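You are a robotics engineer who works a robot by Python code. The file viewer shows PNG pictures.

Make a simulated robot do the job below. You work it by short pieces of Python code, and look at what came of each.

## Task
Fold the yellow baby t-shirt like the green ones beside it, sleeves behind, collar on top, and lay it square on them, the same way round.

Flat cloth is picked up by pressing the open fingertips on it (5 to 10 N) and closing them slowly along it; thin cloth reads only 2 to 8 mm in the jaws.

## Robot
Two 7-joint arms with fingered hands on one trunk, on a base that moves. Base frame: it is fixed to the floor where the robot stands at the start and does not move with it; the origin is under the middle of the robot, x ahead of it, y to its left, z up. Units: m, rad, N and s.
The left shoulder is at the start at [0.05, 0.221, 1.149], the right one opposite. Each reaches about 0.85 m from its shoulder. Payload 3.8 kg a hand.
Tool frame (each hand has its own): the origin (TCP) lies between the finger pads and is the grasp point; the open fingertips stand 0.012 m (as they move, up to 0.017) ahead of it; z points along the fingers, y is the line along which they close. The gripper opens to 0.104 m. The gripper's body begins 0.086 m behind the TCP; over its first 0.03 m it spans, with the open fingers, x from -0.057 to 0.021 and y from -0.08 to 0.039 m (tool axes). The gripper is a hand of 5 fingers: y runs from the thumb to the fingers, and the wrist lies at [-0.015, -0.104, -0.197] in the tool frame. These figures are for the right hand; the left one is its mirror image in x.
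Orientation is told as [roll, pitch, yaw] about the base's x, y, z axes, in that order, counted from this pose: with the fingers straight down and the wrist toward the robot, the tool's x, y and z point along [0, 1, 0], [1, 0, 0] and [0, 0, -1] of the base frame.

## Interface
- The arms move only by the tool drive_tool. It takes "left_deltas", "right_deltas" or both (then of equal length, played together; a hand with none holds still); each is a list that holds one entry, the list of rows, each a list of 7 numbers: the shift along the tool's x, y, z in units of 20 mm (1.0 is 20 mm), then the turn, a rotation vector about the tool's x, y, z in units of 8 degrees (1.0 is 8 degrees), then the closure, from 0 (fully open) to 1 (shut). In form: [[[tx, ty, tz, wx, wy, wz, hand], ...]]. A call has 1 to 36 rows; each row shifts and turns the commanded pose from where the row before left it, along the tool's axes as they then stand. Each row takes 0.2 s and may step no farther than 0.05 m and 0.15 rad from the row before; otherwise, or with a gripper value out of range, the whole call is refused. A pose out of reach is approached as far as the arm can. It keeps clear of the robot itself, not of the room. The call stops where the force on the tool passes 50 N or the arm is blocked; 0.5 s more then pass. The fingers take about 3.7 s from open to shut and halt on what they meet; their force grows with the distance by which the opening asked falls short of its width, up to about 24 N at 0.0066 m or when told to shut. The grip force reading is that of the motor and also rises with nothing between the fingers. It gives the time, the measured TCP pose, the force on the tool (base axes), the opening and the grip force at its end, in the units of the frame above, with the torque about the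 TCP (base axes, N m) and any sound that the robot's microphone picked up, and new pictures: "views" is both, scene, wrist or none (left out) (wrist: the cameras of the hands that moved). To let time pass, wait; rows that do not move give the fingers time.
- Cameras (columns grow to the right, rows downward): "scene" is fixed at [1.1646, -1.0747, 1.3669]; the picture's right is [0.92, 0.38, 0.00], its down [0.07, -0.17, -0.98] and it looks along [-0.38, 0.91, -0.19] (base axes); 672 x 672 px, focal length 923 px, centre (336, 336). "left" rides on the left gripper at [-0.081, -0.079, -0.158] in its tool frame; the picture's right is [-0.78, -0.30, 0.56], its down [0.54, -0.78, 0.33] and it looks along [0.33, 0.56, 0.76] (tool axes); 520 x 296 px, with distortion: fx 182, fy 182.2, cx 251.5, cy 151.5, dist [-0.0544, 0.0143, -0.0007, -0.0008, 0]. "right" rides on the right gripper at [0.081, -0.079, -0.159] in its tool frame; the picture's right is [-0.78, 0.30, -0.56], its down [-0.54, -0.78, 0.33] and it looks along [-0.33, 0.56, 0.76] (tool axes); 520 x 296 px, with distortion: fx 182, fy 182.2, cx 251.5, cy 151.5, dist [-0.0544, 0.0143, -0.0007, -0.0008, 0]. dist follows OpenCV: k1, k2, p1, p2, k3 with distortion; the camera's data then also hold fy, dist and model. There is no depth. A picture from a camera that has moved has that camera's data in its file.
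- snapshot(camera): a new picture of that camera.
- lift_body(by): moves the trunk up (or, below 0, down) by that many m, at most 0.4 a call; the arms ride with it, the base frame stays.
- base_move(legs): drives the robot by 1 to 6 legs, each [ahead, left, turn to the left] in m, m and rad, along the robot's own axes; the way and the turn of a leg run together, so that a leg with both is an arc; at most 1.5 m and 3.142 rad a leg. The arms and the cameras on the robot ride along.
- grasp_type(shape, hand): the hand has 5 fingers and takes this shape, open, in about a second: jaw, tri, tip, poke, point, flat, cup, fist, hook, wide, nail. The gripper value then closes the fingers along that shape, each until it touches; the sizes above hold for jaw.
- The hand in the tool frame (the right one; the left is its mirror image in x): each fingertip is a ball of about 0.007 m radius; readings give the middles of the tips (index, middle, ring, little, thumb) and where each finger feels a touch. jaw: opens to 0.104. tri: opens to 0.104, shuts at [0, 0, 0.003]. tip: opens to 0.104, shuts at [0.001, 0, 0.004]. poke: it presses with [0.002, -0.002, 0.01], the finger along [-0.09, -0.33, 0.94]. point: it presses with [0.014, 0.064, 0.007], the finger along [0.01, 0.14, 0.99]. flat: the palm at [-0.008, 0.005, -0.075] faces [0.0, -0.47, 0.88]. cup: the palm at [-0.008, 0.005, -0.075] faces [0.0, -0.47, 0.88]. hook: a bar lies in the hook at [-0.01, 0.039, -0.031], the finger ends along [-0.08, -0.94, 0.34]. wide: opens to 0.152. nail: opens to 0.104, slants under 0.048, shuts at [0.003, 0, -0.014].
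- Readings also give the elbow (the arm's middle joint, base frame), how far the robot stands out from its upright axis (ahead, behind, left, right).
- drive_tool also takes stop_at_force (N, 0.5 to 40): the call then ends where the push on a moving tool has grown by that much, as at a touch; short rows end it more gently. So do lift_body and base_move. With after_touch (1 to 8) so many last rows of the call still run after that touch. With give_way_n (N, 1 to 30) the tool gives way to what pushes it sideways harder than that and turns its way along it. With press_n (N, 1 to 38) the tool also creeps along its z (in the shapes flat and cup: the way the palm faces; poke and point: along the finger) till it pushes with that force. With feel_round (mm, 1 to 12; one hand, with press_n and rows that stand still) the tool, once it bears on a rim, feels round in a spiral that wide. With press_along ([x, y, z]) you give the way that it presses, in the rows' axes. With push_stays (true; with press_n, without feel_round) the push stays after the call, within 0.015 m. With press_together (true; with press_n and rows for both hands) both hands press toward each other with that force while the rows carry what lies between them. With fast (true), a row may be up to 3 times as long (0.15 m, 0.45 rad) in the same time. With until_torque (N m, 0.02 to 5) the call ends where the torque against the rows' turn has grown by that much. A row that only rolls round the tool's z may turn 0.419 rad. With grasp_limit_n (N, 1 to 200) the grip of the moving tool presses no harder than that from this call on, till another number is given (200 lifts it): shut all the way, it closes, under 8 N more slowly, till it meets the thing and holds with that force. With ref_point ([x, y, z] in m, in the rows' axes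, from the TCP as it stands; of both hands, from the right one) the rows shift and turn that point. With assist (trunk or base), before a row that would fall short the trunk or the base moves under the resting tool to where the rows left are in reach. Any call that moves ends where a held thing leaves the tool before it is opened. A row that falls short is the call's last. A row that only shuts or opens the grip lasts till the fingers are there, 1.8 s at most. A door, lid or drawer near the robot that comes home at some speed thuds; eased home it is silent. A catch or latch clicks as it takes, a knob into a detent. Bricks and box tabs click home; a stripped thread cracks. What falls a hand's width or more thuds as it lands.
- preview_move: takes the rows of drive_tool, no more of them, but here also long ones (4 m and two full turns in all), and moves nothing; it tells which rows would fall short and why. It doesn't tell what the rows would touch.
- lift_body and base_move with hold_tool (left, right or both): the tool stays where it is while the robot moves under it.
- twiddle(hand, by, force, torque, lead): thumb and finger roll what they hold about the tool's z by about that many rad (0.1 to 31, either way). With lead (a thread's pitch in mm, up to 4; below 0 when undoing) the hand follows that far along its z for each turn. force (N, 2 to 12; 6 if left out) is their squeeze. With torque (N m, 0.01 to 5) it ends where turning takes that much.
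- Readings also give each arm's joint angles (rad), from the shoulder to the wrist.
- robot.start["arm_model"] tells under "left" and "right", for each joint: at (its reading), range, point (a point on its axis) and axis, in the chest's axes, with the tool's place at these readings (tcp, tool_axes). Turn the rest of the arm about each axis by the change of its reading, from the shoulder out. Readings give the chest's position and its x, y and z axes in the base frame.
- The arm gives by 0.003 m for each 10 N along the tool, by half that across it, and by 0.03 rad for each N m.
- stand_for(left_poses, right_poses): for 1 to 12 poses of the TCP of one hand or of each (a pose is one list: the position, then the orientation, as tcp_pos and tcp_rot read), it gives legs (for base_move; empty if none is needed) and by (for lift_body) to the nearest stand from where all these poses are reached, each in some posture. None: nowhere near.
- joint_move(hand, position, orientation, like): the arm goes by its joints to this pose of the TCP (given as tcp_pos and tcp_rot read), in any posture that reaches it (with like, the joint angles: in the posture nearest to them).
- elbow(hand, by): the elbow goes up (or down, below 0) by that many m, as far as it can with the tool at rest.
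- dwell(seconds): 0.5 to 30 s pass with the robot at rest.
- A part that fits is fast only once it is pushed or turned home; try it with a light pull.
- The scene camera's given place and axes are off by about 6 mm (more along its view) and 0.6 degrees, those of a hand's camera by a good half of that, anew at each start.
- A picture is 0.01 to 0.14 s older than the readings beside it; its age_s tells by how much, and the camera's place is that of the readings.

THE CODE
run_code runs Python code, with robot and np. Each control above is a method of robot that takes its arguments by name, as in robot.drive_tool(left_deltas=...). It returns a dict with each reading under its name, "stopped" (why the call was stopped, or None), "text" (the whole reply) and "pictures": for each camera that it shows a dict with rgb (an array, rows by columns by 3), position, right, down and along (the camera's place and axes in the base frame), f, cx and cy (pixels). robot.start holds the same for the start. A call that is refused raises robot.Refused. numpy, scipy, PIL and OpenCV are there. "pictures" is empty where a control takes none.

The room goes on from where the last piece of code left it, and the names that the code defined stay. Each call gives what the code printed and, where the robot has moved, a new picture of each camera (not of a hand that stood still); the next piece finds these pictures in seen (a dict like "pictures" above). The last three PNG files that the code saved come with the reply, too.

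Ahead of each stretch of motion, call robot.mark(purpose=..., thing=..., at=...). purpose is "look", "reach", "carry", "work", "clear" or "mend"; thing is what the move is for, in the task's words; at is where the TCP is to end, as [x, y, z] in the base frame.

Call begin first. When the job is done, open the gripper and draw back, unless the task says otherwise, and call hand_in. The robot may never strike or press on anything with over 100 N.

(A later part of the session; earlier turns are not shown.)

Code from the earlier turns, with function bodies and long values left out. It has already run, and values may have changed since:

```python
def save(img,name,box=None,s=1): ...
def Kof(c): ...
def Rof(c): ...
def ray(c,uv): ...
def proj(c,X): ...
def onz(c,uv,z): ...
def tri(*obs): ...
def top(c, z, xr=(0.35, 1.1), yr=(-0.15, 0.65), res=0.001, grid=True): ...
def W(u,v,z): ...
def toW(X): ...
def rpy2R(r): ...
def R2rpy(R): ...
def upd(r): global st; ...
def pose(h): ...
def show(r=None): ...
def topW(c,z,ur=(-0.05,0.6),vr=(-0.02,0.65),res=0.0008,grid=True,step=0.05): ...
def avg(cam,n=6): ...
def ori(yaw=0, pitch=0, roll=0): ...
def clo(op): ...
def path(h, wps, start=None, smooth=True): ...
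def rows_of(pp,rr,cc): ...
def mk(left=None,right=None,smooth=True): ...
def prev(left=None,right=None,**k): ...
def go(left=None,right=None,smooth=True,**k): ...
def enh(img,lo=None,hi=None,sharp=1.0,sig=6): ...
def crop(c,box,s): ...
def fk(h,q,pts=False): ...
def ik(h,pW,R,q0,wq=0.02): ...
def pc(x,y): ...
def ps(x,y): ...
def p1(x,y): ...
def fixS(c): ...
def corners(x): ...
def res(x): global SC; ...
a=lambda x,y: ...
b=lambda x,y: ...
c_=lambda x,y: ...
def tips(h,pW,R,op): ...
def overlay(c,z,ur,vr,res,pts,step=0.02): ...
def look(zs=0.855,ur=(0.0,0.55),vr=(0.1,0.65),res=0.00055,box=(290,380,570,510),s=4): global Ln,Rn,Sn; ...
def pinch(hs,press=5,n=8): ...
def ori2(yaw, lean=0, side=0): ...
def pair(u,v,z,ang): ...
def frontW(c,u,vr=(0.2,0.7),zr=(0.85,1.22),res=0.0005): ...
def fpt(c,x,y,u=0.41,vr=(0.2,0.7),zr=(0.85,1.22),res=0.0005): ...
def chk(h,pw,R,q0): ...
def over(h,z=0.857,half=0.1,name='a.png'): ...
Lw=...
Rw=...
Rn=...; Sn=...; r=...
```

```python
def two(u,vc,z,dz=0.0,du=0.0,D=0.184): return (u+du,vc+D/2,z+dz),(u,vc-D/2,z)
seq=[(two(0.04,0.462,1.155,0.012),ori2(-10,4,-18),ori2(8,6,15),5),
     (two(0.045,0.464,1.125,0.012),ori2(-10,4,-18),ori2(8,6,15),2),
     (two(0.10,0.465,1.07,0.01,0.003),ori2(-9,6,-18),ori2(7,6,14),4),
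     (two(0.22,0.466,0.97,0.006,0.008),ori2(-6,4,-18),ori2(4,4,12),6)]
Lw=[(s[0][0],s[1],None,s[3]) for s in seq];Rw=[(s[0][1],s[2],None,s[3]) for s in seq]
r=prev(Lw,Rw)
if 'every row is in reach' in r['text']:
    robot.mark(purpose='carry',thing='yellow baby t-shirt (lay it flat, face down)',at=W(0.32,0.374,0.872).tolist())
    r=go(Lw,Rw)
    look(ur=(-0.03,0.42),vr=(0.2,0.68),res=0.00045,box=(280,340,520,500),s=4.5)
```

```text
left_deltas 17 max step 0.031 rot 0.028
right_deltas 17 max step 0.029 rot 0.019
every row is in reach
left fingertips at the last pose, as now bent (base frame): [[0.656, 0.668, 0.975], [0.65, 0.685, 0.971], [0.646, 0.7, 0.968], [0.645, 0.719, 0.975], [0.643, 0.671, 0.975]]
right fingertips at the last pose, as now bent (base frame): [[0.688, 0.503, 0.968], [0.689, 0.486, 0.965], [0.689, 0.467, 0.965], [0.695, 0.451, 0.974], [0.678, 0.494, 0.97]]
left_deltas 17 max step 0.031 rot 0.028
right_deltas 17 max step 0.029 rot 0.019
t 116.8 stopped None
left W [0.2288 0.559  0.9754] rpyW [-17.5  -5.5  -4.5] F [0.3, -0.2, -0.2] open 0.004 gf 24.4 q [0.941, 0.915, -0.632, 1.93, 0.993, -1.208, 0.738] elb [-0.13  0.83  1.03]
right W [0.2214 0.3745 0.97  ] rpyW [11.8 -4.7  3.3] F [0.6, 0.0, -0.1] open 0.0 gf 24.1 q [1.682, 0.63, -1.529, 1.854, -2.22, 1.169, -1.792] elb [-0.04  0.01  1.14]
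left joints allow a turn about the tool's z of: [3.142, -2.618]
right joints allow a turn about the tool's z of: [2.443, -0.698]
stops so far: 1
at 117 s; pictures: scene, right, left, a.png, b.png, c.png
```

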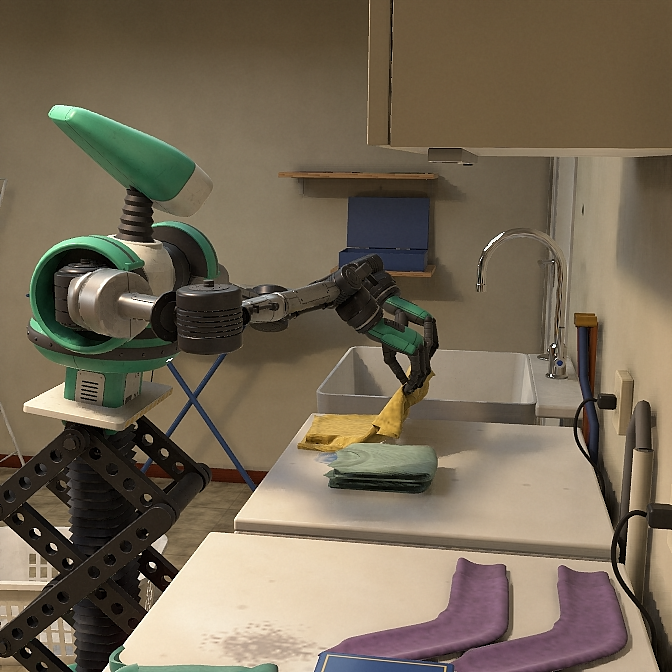

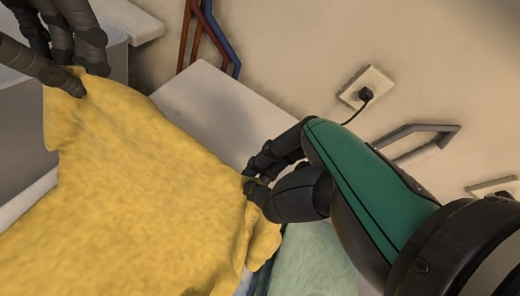

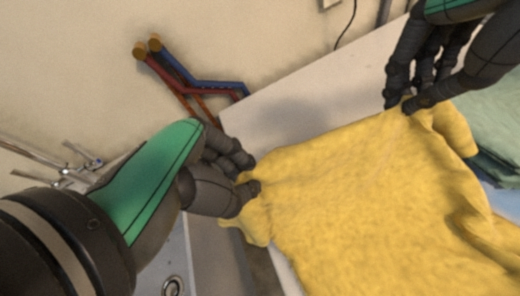

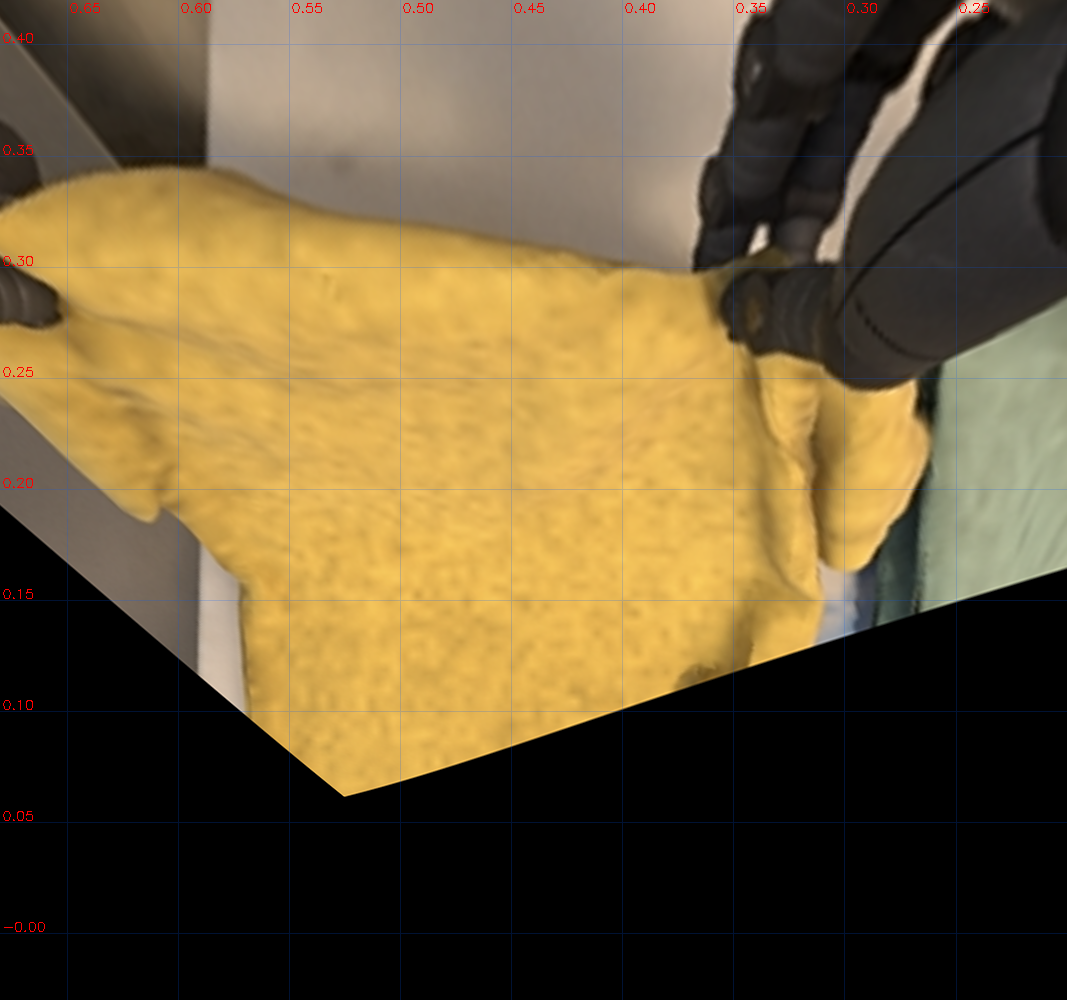

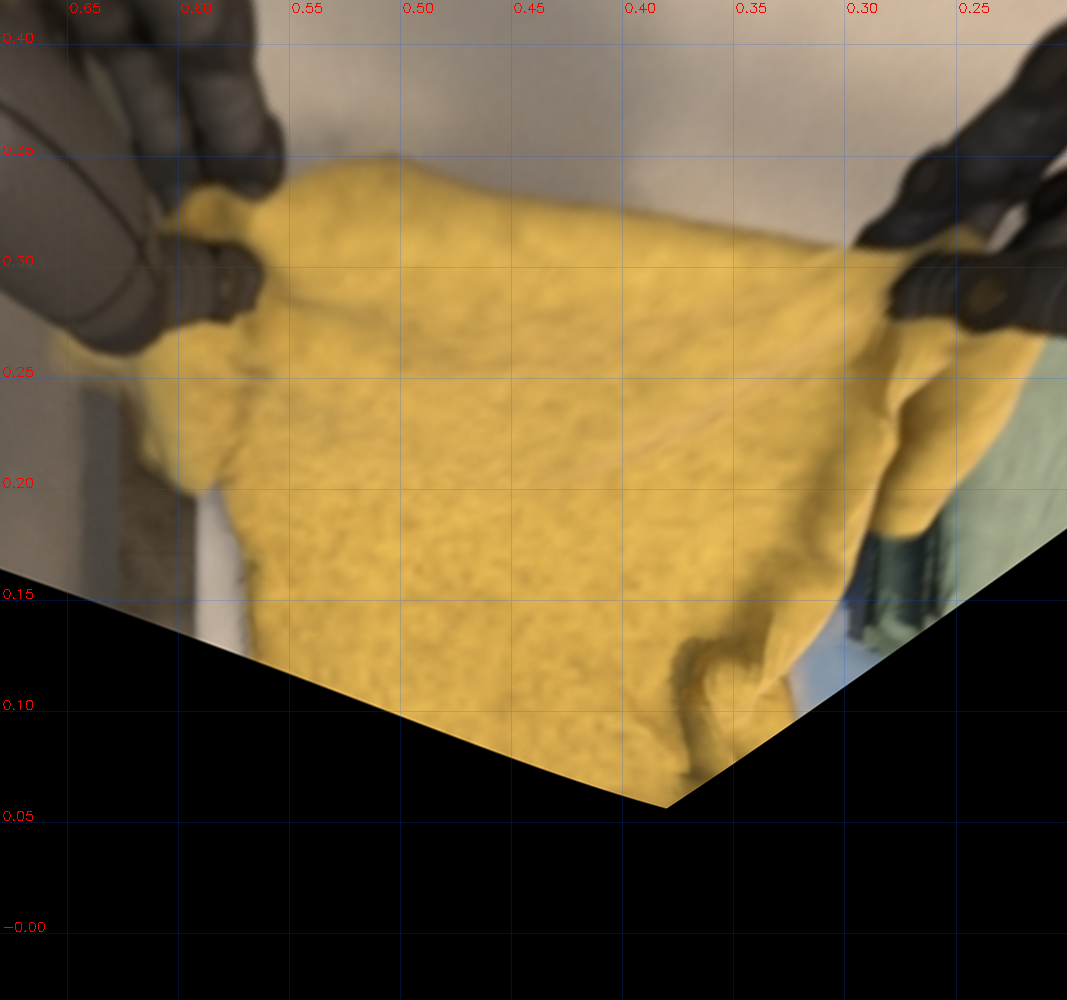

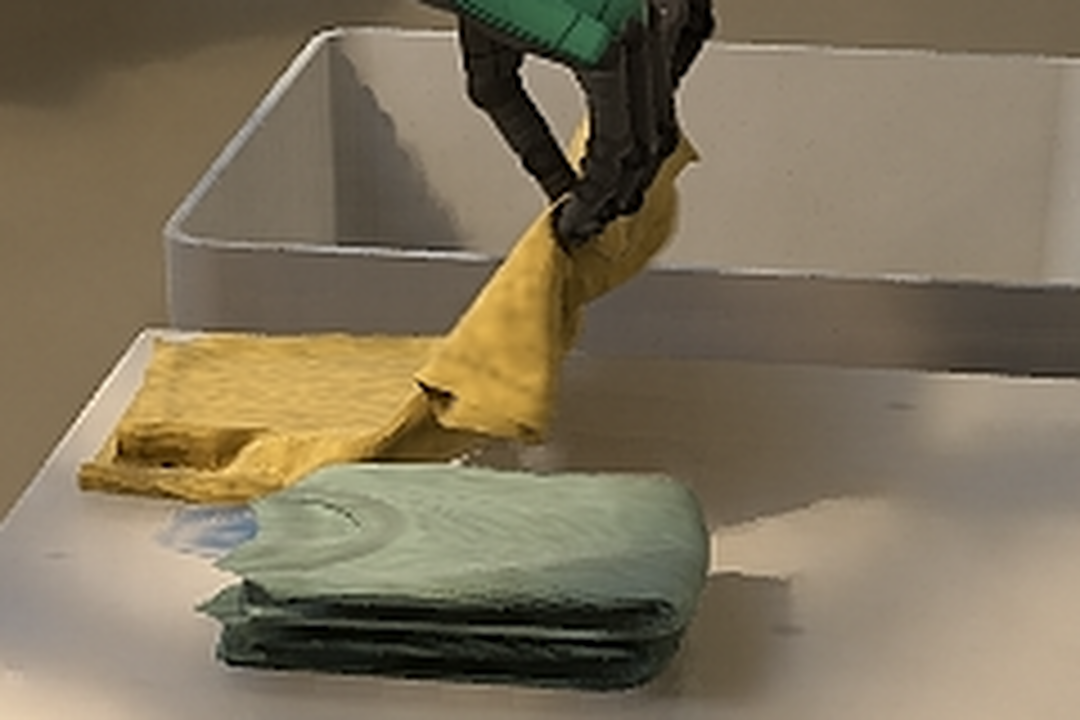

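```python
seq=[(two(0.29,0.467,0.925,0.003,0.012),ori2(-5,2,-18),ori2(2,2,8),4),(two(0.33,0.468,0.895,0.0,0.014),ori2(-4,0,-18),ori2(1,0,4),3)]
Lw=[(s[0][0],s[1],None,s[3]) for s in seq];Rw=[(s[0][1],s[2],None,s[3]) for s in seq]
r=prev(Lw,Rw)
if 'every row is in reach' in r['text']:
    r=go(Lw,Rw)
    look(ur=(-0.03,0.42),vr=(0.2,0.68),res=0.00045,box=(290,370,530,490),s=4.6)
```

```text
left_deltas 7 max step 0.024 rot 0.013
right_deltas 7 max step 0.022 rot 0.027
every row is in reach
left fingertips at the last pose, as now bent (base frame): [[0.769, 0.694, 0.895], [0.762, 0.711, 0.891], [0.758, 0.727, 0.888], [0.756, 0.746, 0.894], [0.755, 0.699, 0.895]]
right fingertips at the last pose, as now bent (base frame): [[0.794, 0.528, 0.891], [0.794, 0.511, 0.891], [0.793, 0.492, 0.894], [0.799, 0.477, 0.905], [0.783, 0.519, 0.895]]
left_deltas 7 max step 0.024 rot 0.013
right_deltas 7 max step 0.022 rot 0.027
t 120.2 stopped None
left W [0.344  0.5594 0.8955] rpyW [-18.   -1.5  -4. ] F [0.3, -0.2, -0.2] open 0.004 gf 23.3 q [1.105, 0.581, -0.761, 1.269, 0.977, -1.063, 0.438] elb [-0.07  0.75  1.02]
right W [0.329  0.3764 0.8956] rpyW [ 4.  -0.3  1. ] F [-0.2, 0.2, -0.2] open 0.0 gf 24.5 q [1.614, 0.29, -1.595, 1.189, -2.157, 1.054, -2.077] elb [-0.    0.11  1.12]
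left joints allow a turn about the tool's z of: [1.047, -1.571]
right joints allow a turn about the tool's z of: [1.047, -0.524]
stops so far: 1
at 121 s; pictures: scene, right, left, a.png, b.png, c.png
```

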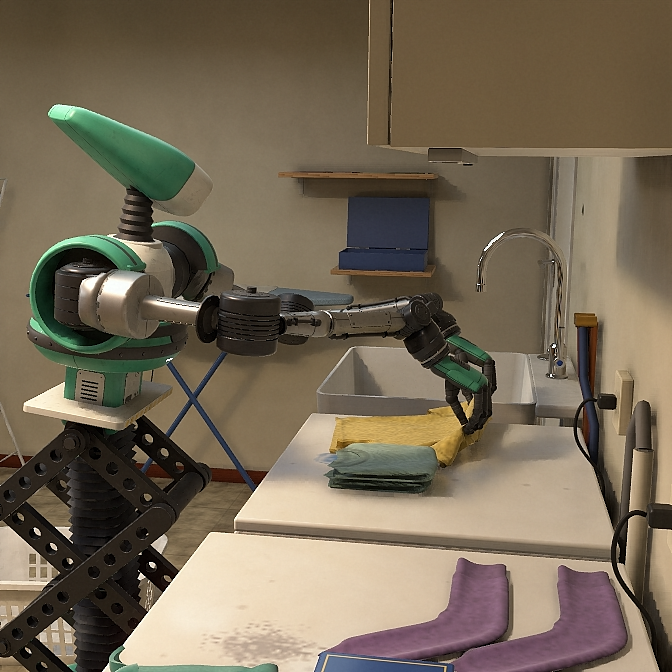

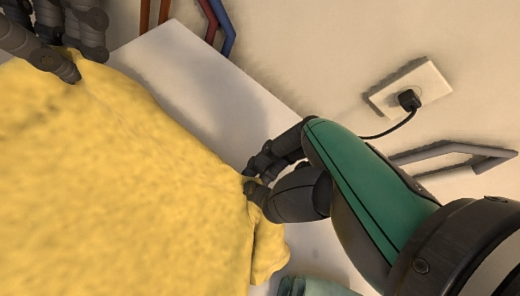

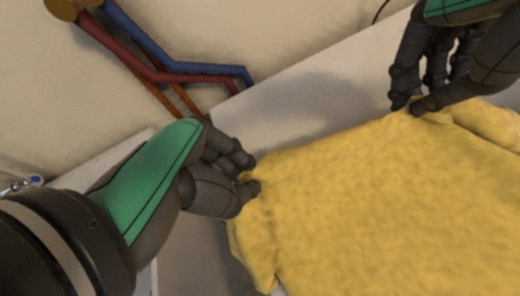

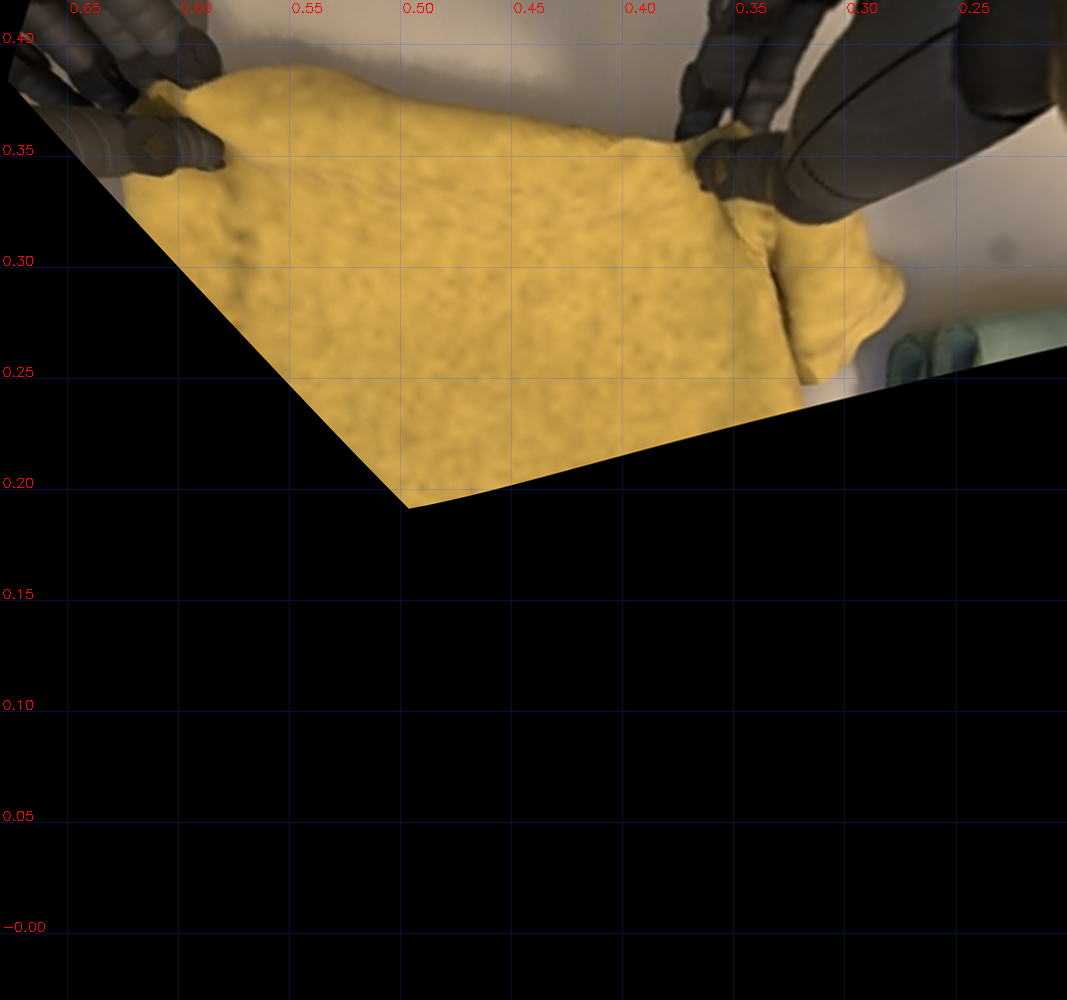

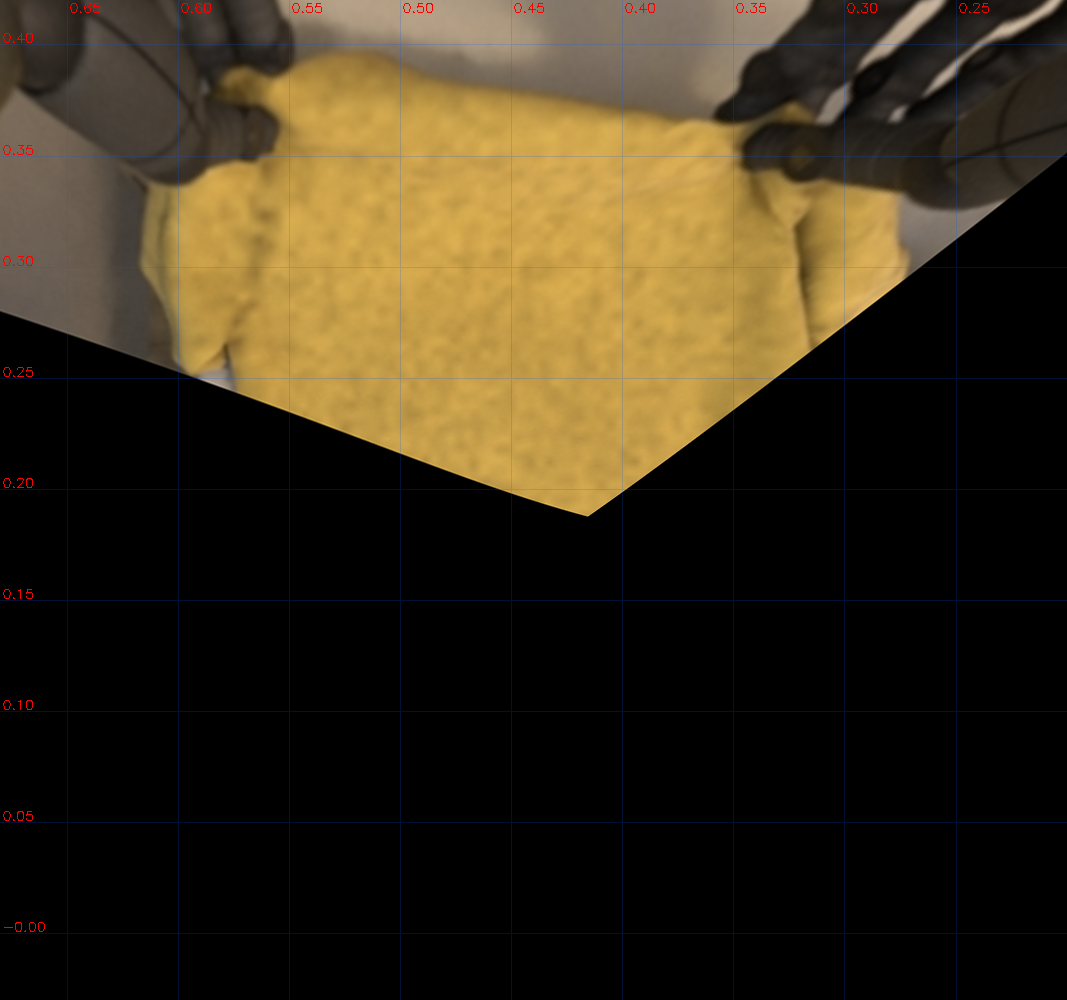

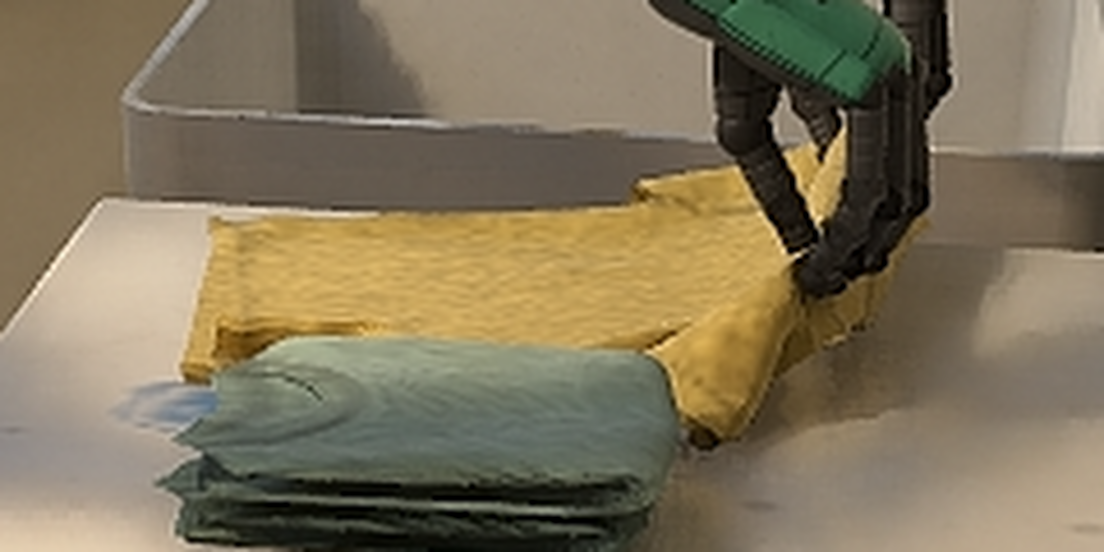

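```python
Lw=[((0.343,0.56,0.892),ori2(-4,20,-16),None,4),((0.333,0.56,0.88),ori2(-4,24,-14),None,3),((0.312,0.559,0.869),ori2(-4,22,-12),None,4)]
Rw=[((0.329,0.376,0.892),ori2(3,20,6),None,4),((0.319,0.376,0.879),ori2(4,24,8),None,3),((0.298,0.377,0.867),ori2(5,22,8),None,4)]
r=prev(Lw,Rw)
if 'every row is in reach' in r['text']:
    r=go(Lw,Rw)
    look(ur=(-0.03,0.42),vr=(0.2,0.68),res=0.00045,box=(290,370,530,490),s=4.6)
```

```text
left_deltas 11 max step 0.007 rot 0.087
right_deltas 11 max step 0.007 rot 0.087
every row is in reach
left fingertips at the last pose, as now bent (base frame): [[0.738, 0.688, 0.871], [0.731, 0.705, 0.868], [0.726, 0.72, 0.866], [0.72, 0.737, 0.875], [0.724, 0.691, 0.867]]
right fingertips at the last pose, as now bent (base frame): [[0.764, 0.523, 0.868], [0.765, 0.505, 0.865], [0.765, 0.486, 0.865], [0.767, 0.47, 0.875], [0.753, 0.513, 0.866]]
left_deltas 11 max step 0.007 rot 0.087
right_deltas 11 max step 0.007 rot 0.087
t 123.4 stopped None
left W [0.3113 0.5591 0.8695] rpyW [-11.3 -22.4   0.3] F [0.4, -0.2, 0.2] open 0.004 gf 24.2 q [0.766, 0.733, -0.742, 1.703, 0.365, -0.798, 0.873] elb [-0.14  0.79  0.98]
right W [0.2983 0.377  0.8677] rpyW [  6.8 -22.4   1.9] F [0.6, 0.1, 0.3] open 0.0 gf 24.2 q [1.511, 0.483, -1.728, 1.611, -2.854, 0.977, -1.506] elb [-0.02  0.05  1.09]
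left joints allow a turn about the tool's z of: [0.524, -2.967]
right joints allow a turn about the tool's z of: [2.094, -1.571]
stops so far: 1
at 123 s; pictures: scene, right, left, a.png, b.png, c.png
```

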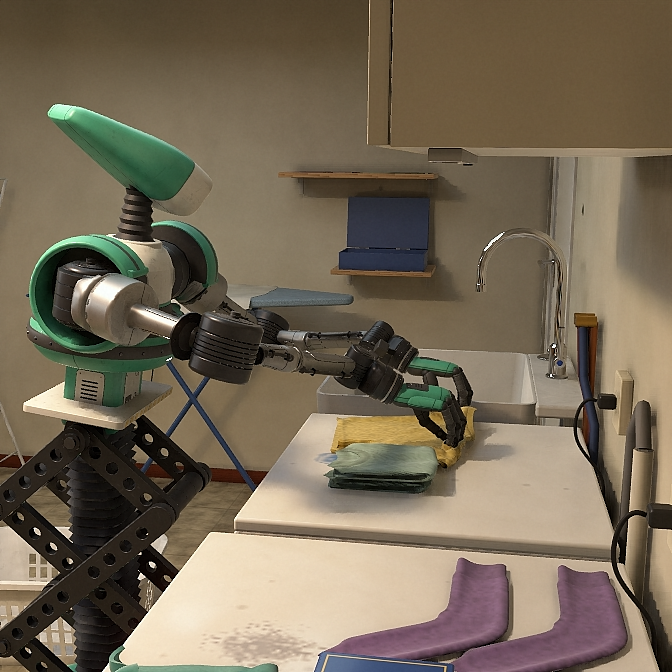

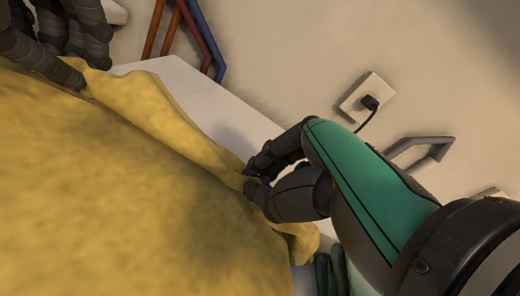

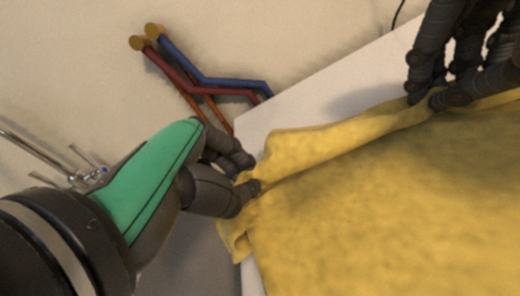

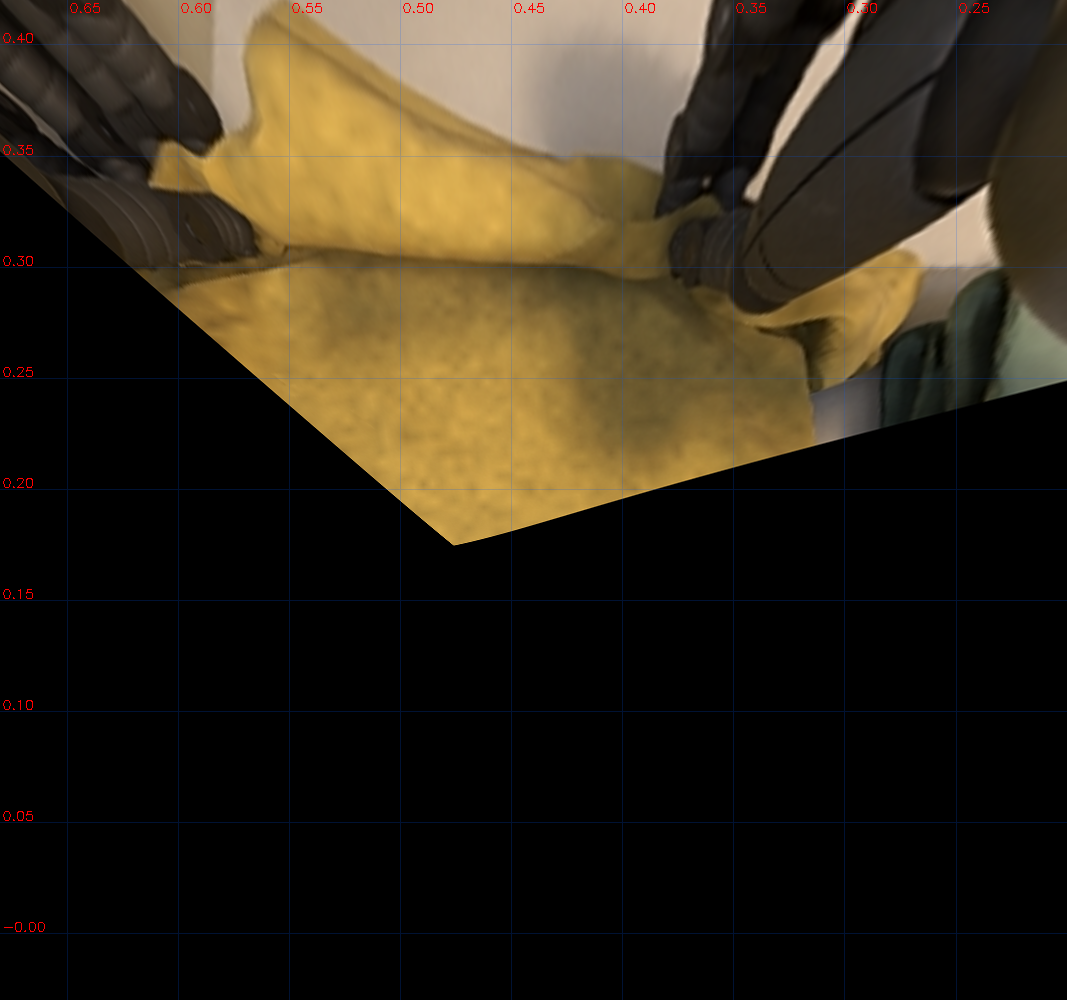

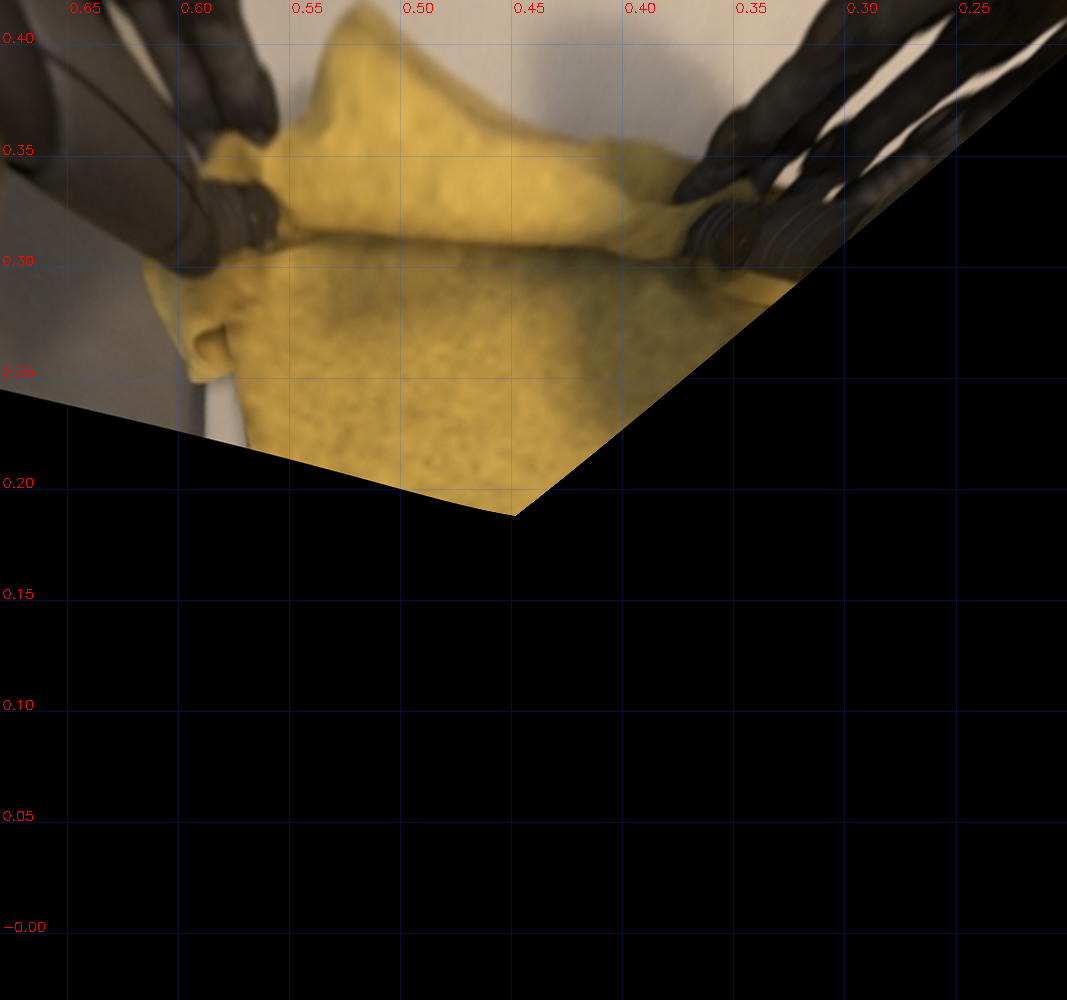

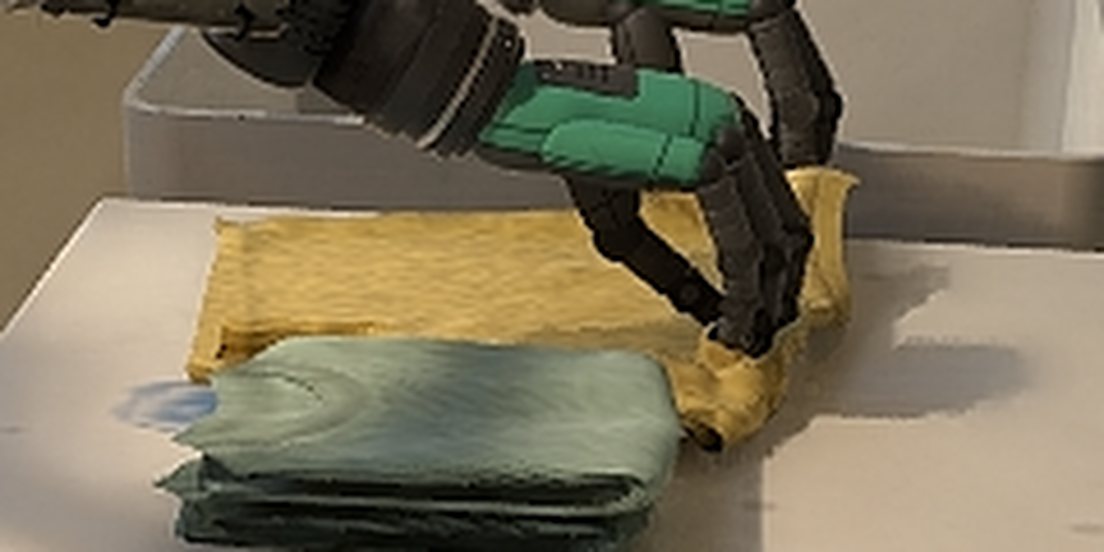

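```python
Lw=[((0.345,0.559,0.867),ori2(-4,12,-10),None,6)]
Rw=[((0.332,0.377,0.865),ori2(4,14,6),None,6)]
r=prev(Lw,Rw)
if 'every row is in reach' in r['text']:
    r=go(Lw,Rw)
    look(ur=(-0.03,0.42),vr=(0.2,0.68),res=0.00045,box=(290,370,530,490),s=4.6)
```

```text
left_deltas 6 max step 0.006 rot 0.03
right_deltas 6 max step 0.006 rot 0.024
every row is in reach
left fingertips at the last pose, as now bent (base frame): [[0.771, 0.695, 0.866], [0.764, 0.712, 0.864], [0.759, 0.728, 0.863], [0.755, 0.745, 0.873], [0.757, 0.698, 0.866]]
right fingertips at the last pose, as now bent (base frame): [[0.797, 0.53, 0.863], [0.798, 0.513, 0.862], [0.797, 0.494, 0.863], [0.801, 0.478, 0.873], [0.786, 0.521, 0.863]]
left_deltas 6 max step 0.006 rot 0.03
right_deltas 6 max step 0.006 rot 0.024
t 125.0 stopped None
left W [0.3446 0.5588 0.8668] rpyW [ -9.5 -12.3  -1.5] F [0.4, -0.4, 0.1] open 0.004 gf 24.3 q [0.976, 0.621, -0.806, 1.443, 0.623, -0.916, 0.644] elb [-0.09  0.76  1.  ]
right W [0.3318 0.3771 0.8652] rpyW [  5.2 -14.3   2.5] F [0.1, 0.0, -0.1] open 0.0 gf 24.1 q [1.564, 0.377, -1.717, 1.37, -2.548, 0.895, -1.738] elb [-0.01  0.08  1.1 ]
left joints allow a turn about the tool's z of: [1.396, -1.92]
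right joints allow a turn about the tool's z of: [1.396, -0.524]
stops so far: 1
at 125 s; pictures: scene, right, left, a.png, b.png, c.png
```

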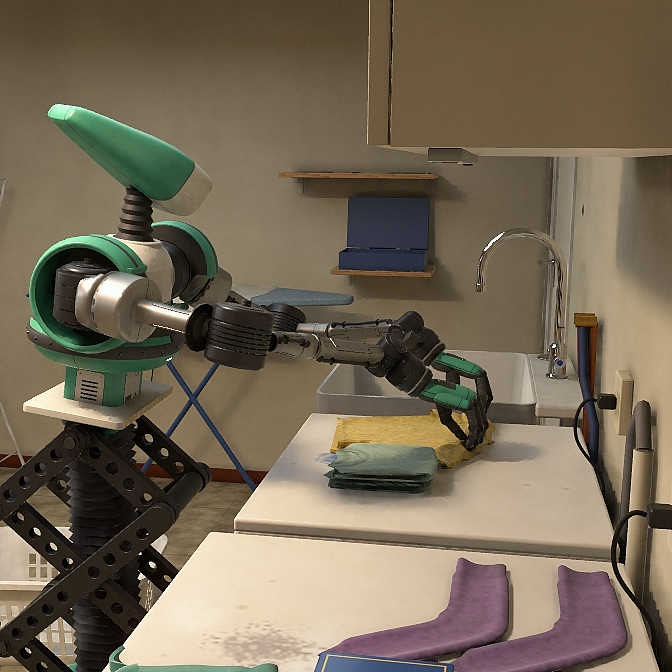

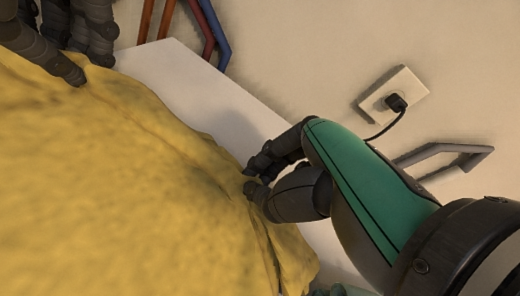

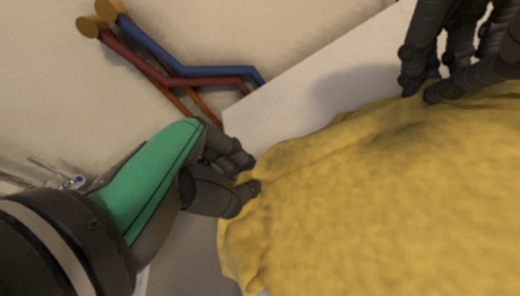

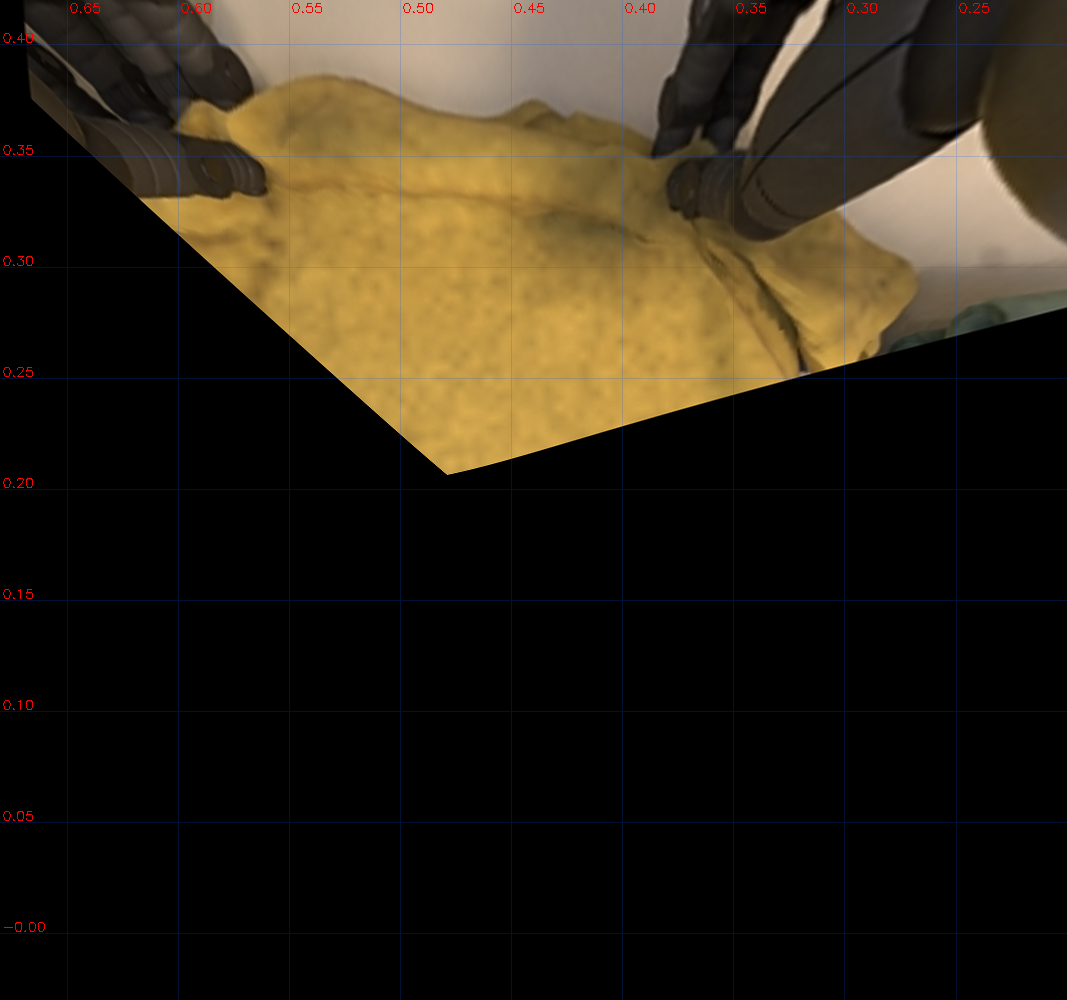

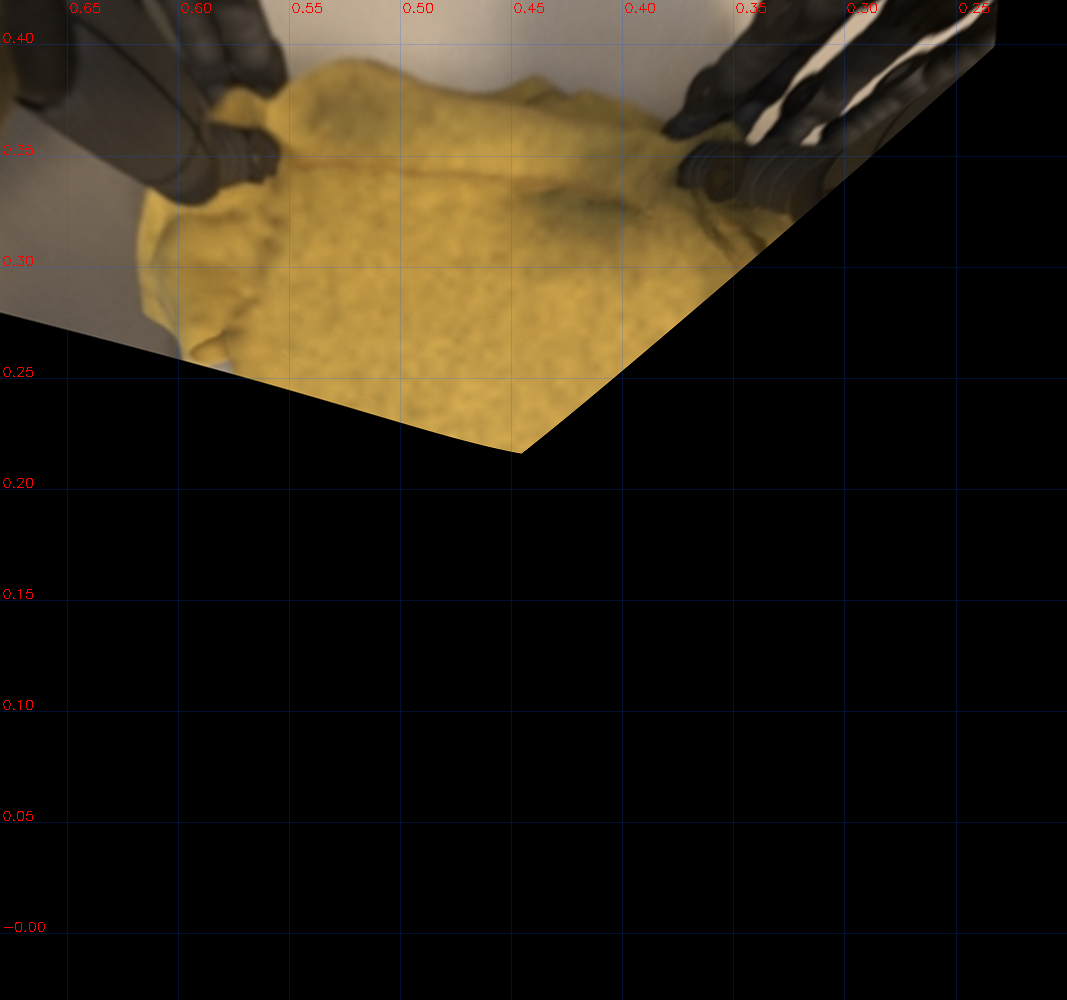

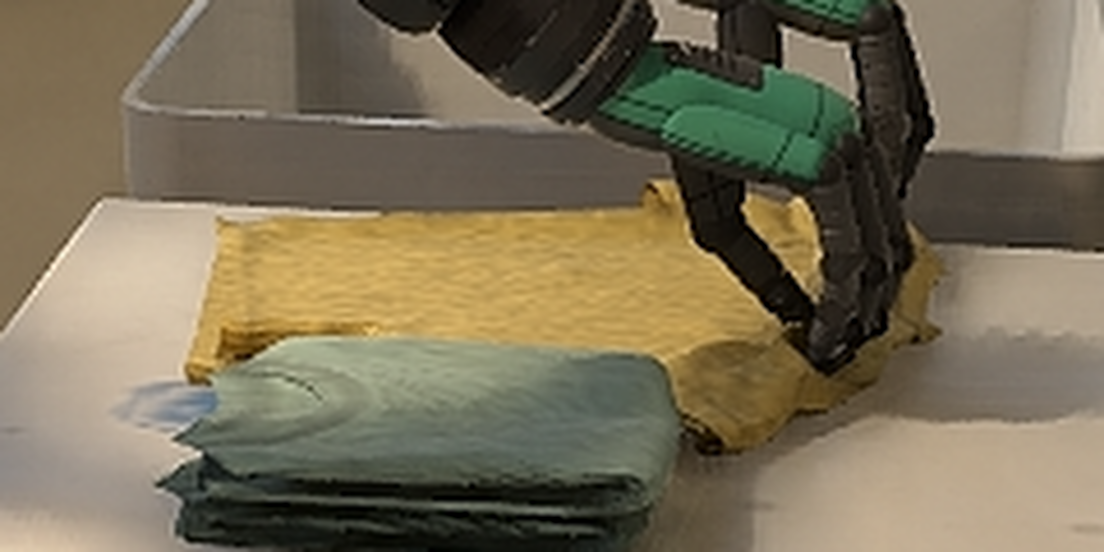

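```python
robot.mark(purpose='clear',thing='yellow baby t-shirt',at=W(0.27,0.32,0.97).tolist())
Lw=[((0.347,0.559,0.866),ori2(-4,4,-10),None,2),((0.362,0.559,0.866),ori2(-4,0,-10),clo(0.03),6),((0.36,0.56,0.91),None,clo(0.036),3),((0.17,0.52,1.0),ori(-45),clo(0.036),8)]
Rw=[((0.333,0.377,0.8595),ori2(3,2,2),None,2),((0.346,0.377,0.8585),ori2(3,0,0),clo(0.032),6),((0.346,0.375,0.905),None,clo(0.036),3),((0.28,0.30,0.98),ori(22),clo(0.036),8)]
r=prev(Lw,Rw)
if 'every row is in reach' in r['text']:
    r=go(Lw,Rw)
    look(ur=(-0.03,0.42),vr=(0.2,0.68),res=0.00045,box=(290,370,530,490),s=4.6)
```

```text
left_deltas 19 max step 0.041 rot 0.092
right_deltas 19 max step 0.021 rot 0.11
every row is in reach
left fingertips at the last pose, as now bent (base frame): [[0.602, 0.612, 0.996], [0.609, 0.63, 0.998], [0.615, 0.644, 1.0], [0.626, 0.657, 1.012], [0.594, 0.623, 0.999]]
right fingertips at the last pose, as now bent (base frame): [[0.759, 0.446, 0.975], [0.765, 0.429, 0.976], [0.771, 0.412, 0.98], [0.782, 0.401, 0.992], [0.752, 0.434, 0.979]]
left_deltas 19 max step 0.041 rot 0.092
right_deltas 19 max step 0.021 rot 0.11
t 129.7 stopped None
left W [0.1706 0.521  0.9994] rpyW [  0.2   0.2 -45.3] F [0.3, 0.4, 0.0] open 0.0362 gf 0.0 q [1.124, 0.85, -0.717, 1.948, 1.276, -1.412, 0.075] elb [-0.1   0.81  1.05]
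right W [0.2805 0.3005 0.9795] rpyW [-0.3 -0.1 22.1] F [0.4, -0.1, 0.2] open 0.0355 gf 0.1 q [1.765, 0.649, -1.56, 1.546, -1.88, 1.061, -2.546] elb [-0.04  0.01  1.16]
left joints allow a turn about the tool's z of: [2.793, -3.142]
right joints allow a turn about the tool's z of: [2.094, -0.175]
stops so far: 1
at 130 s; pictures: scene, right, left, a.png, b.png, c.png
```

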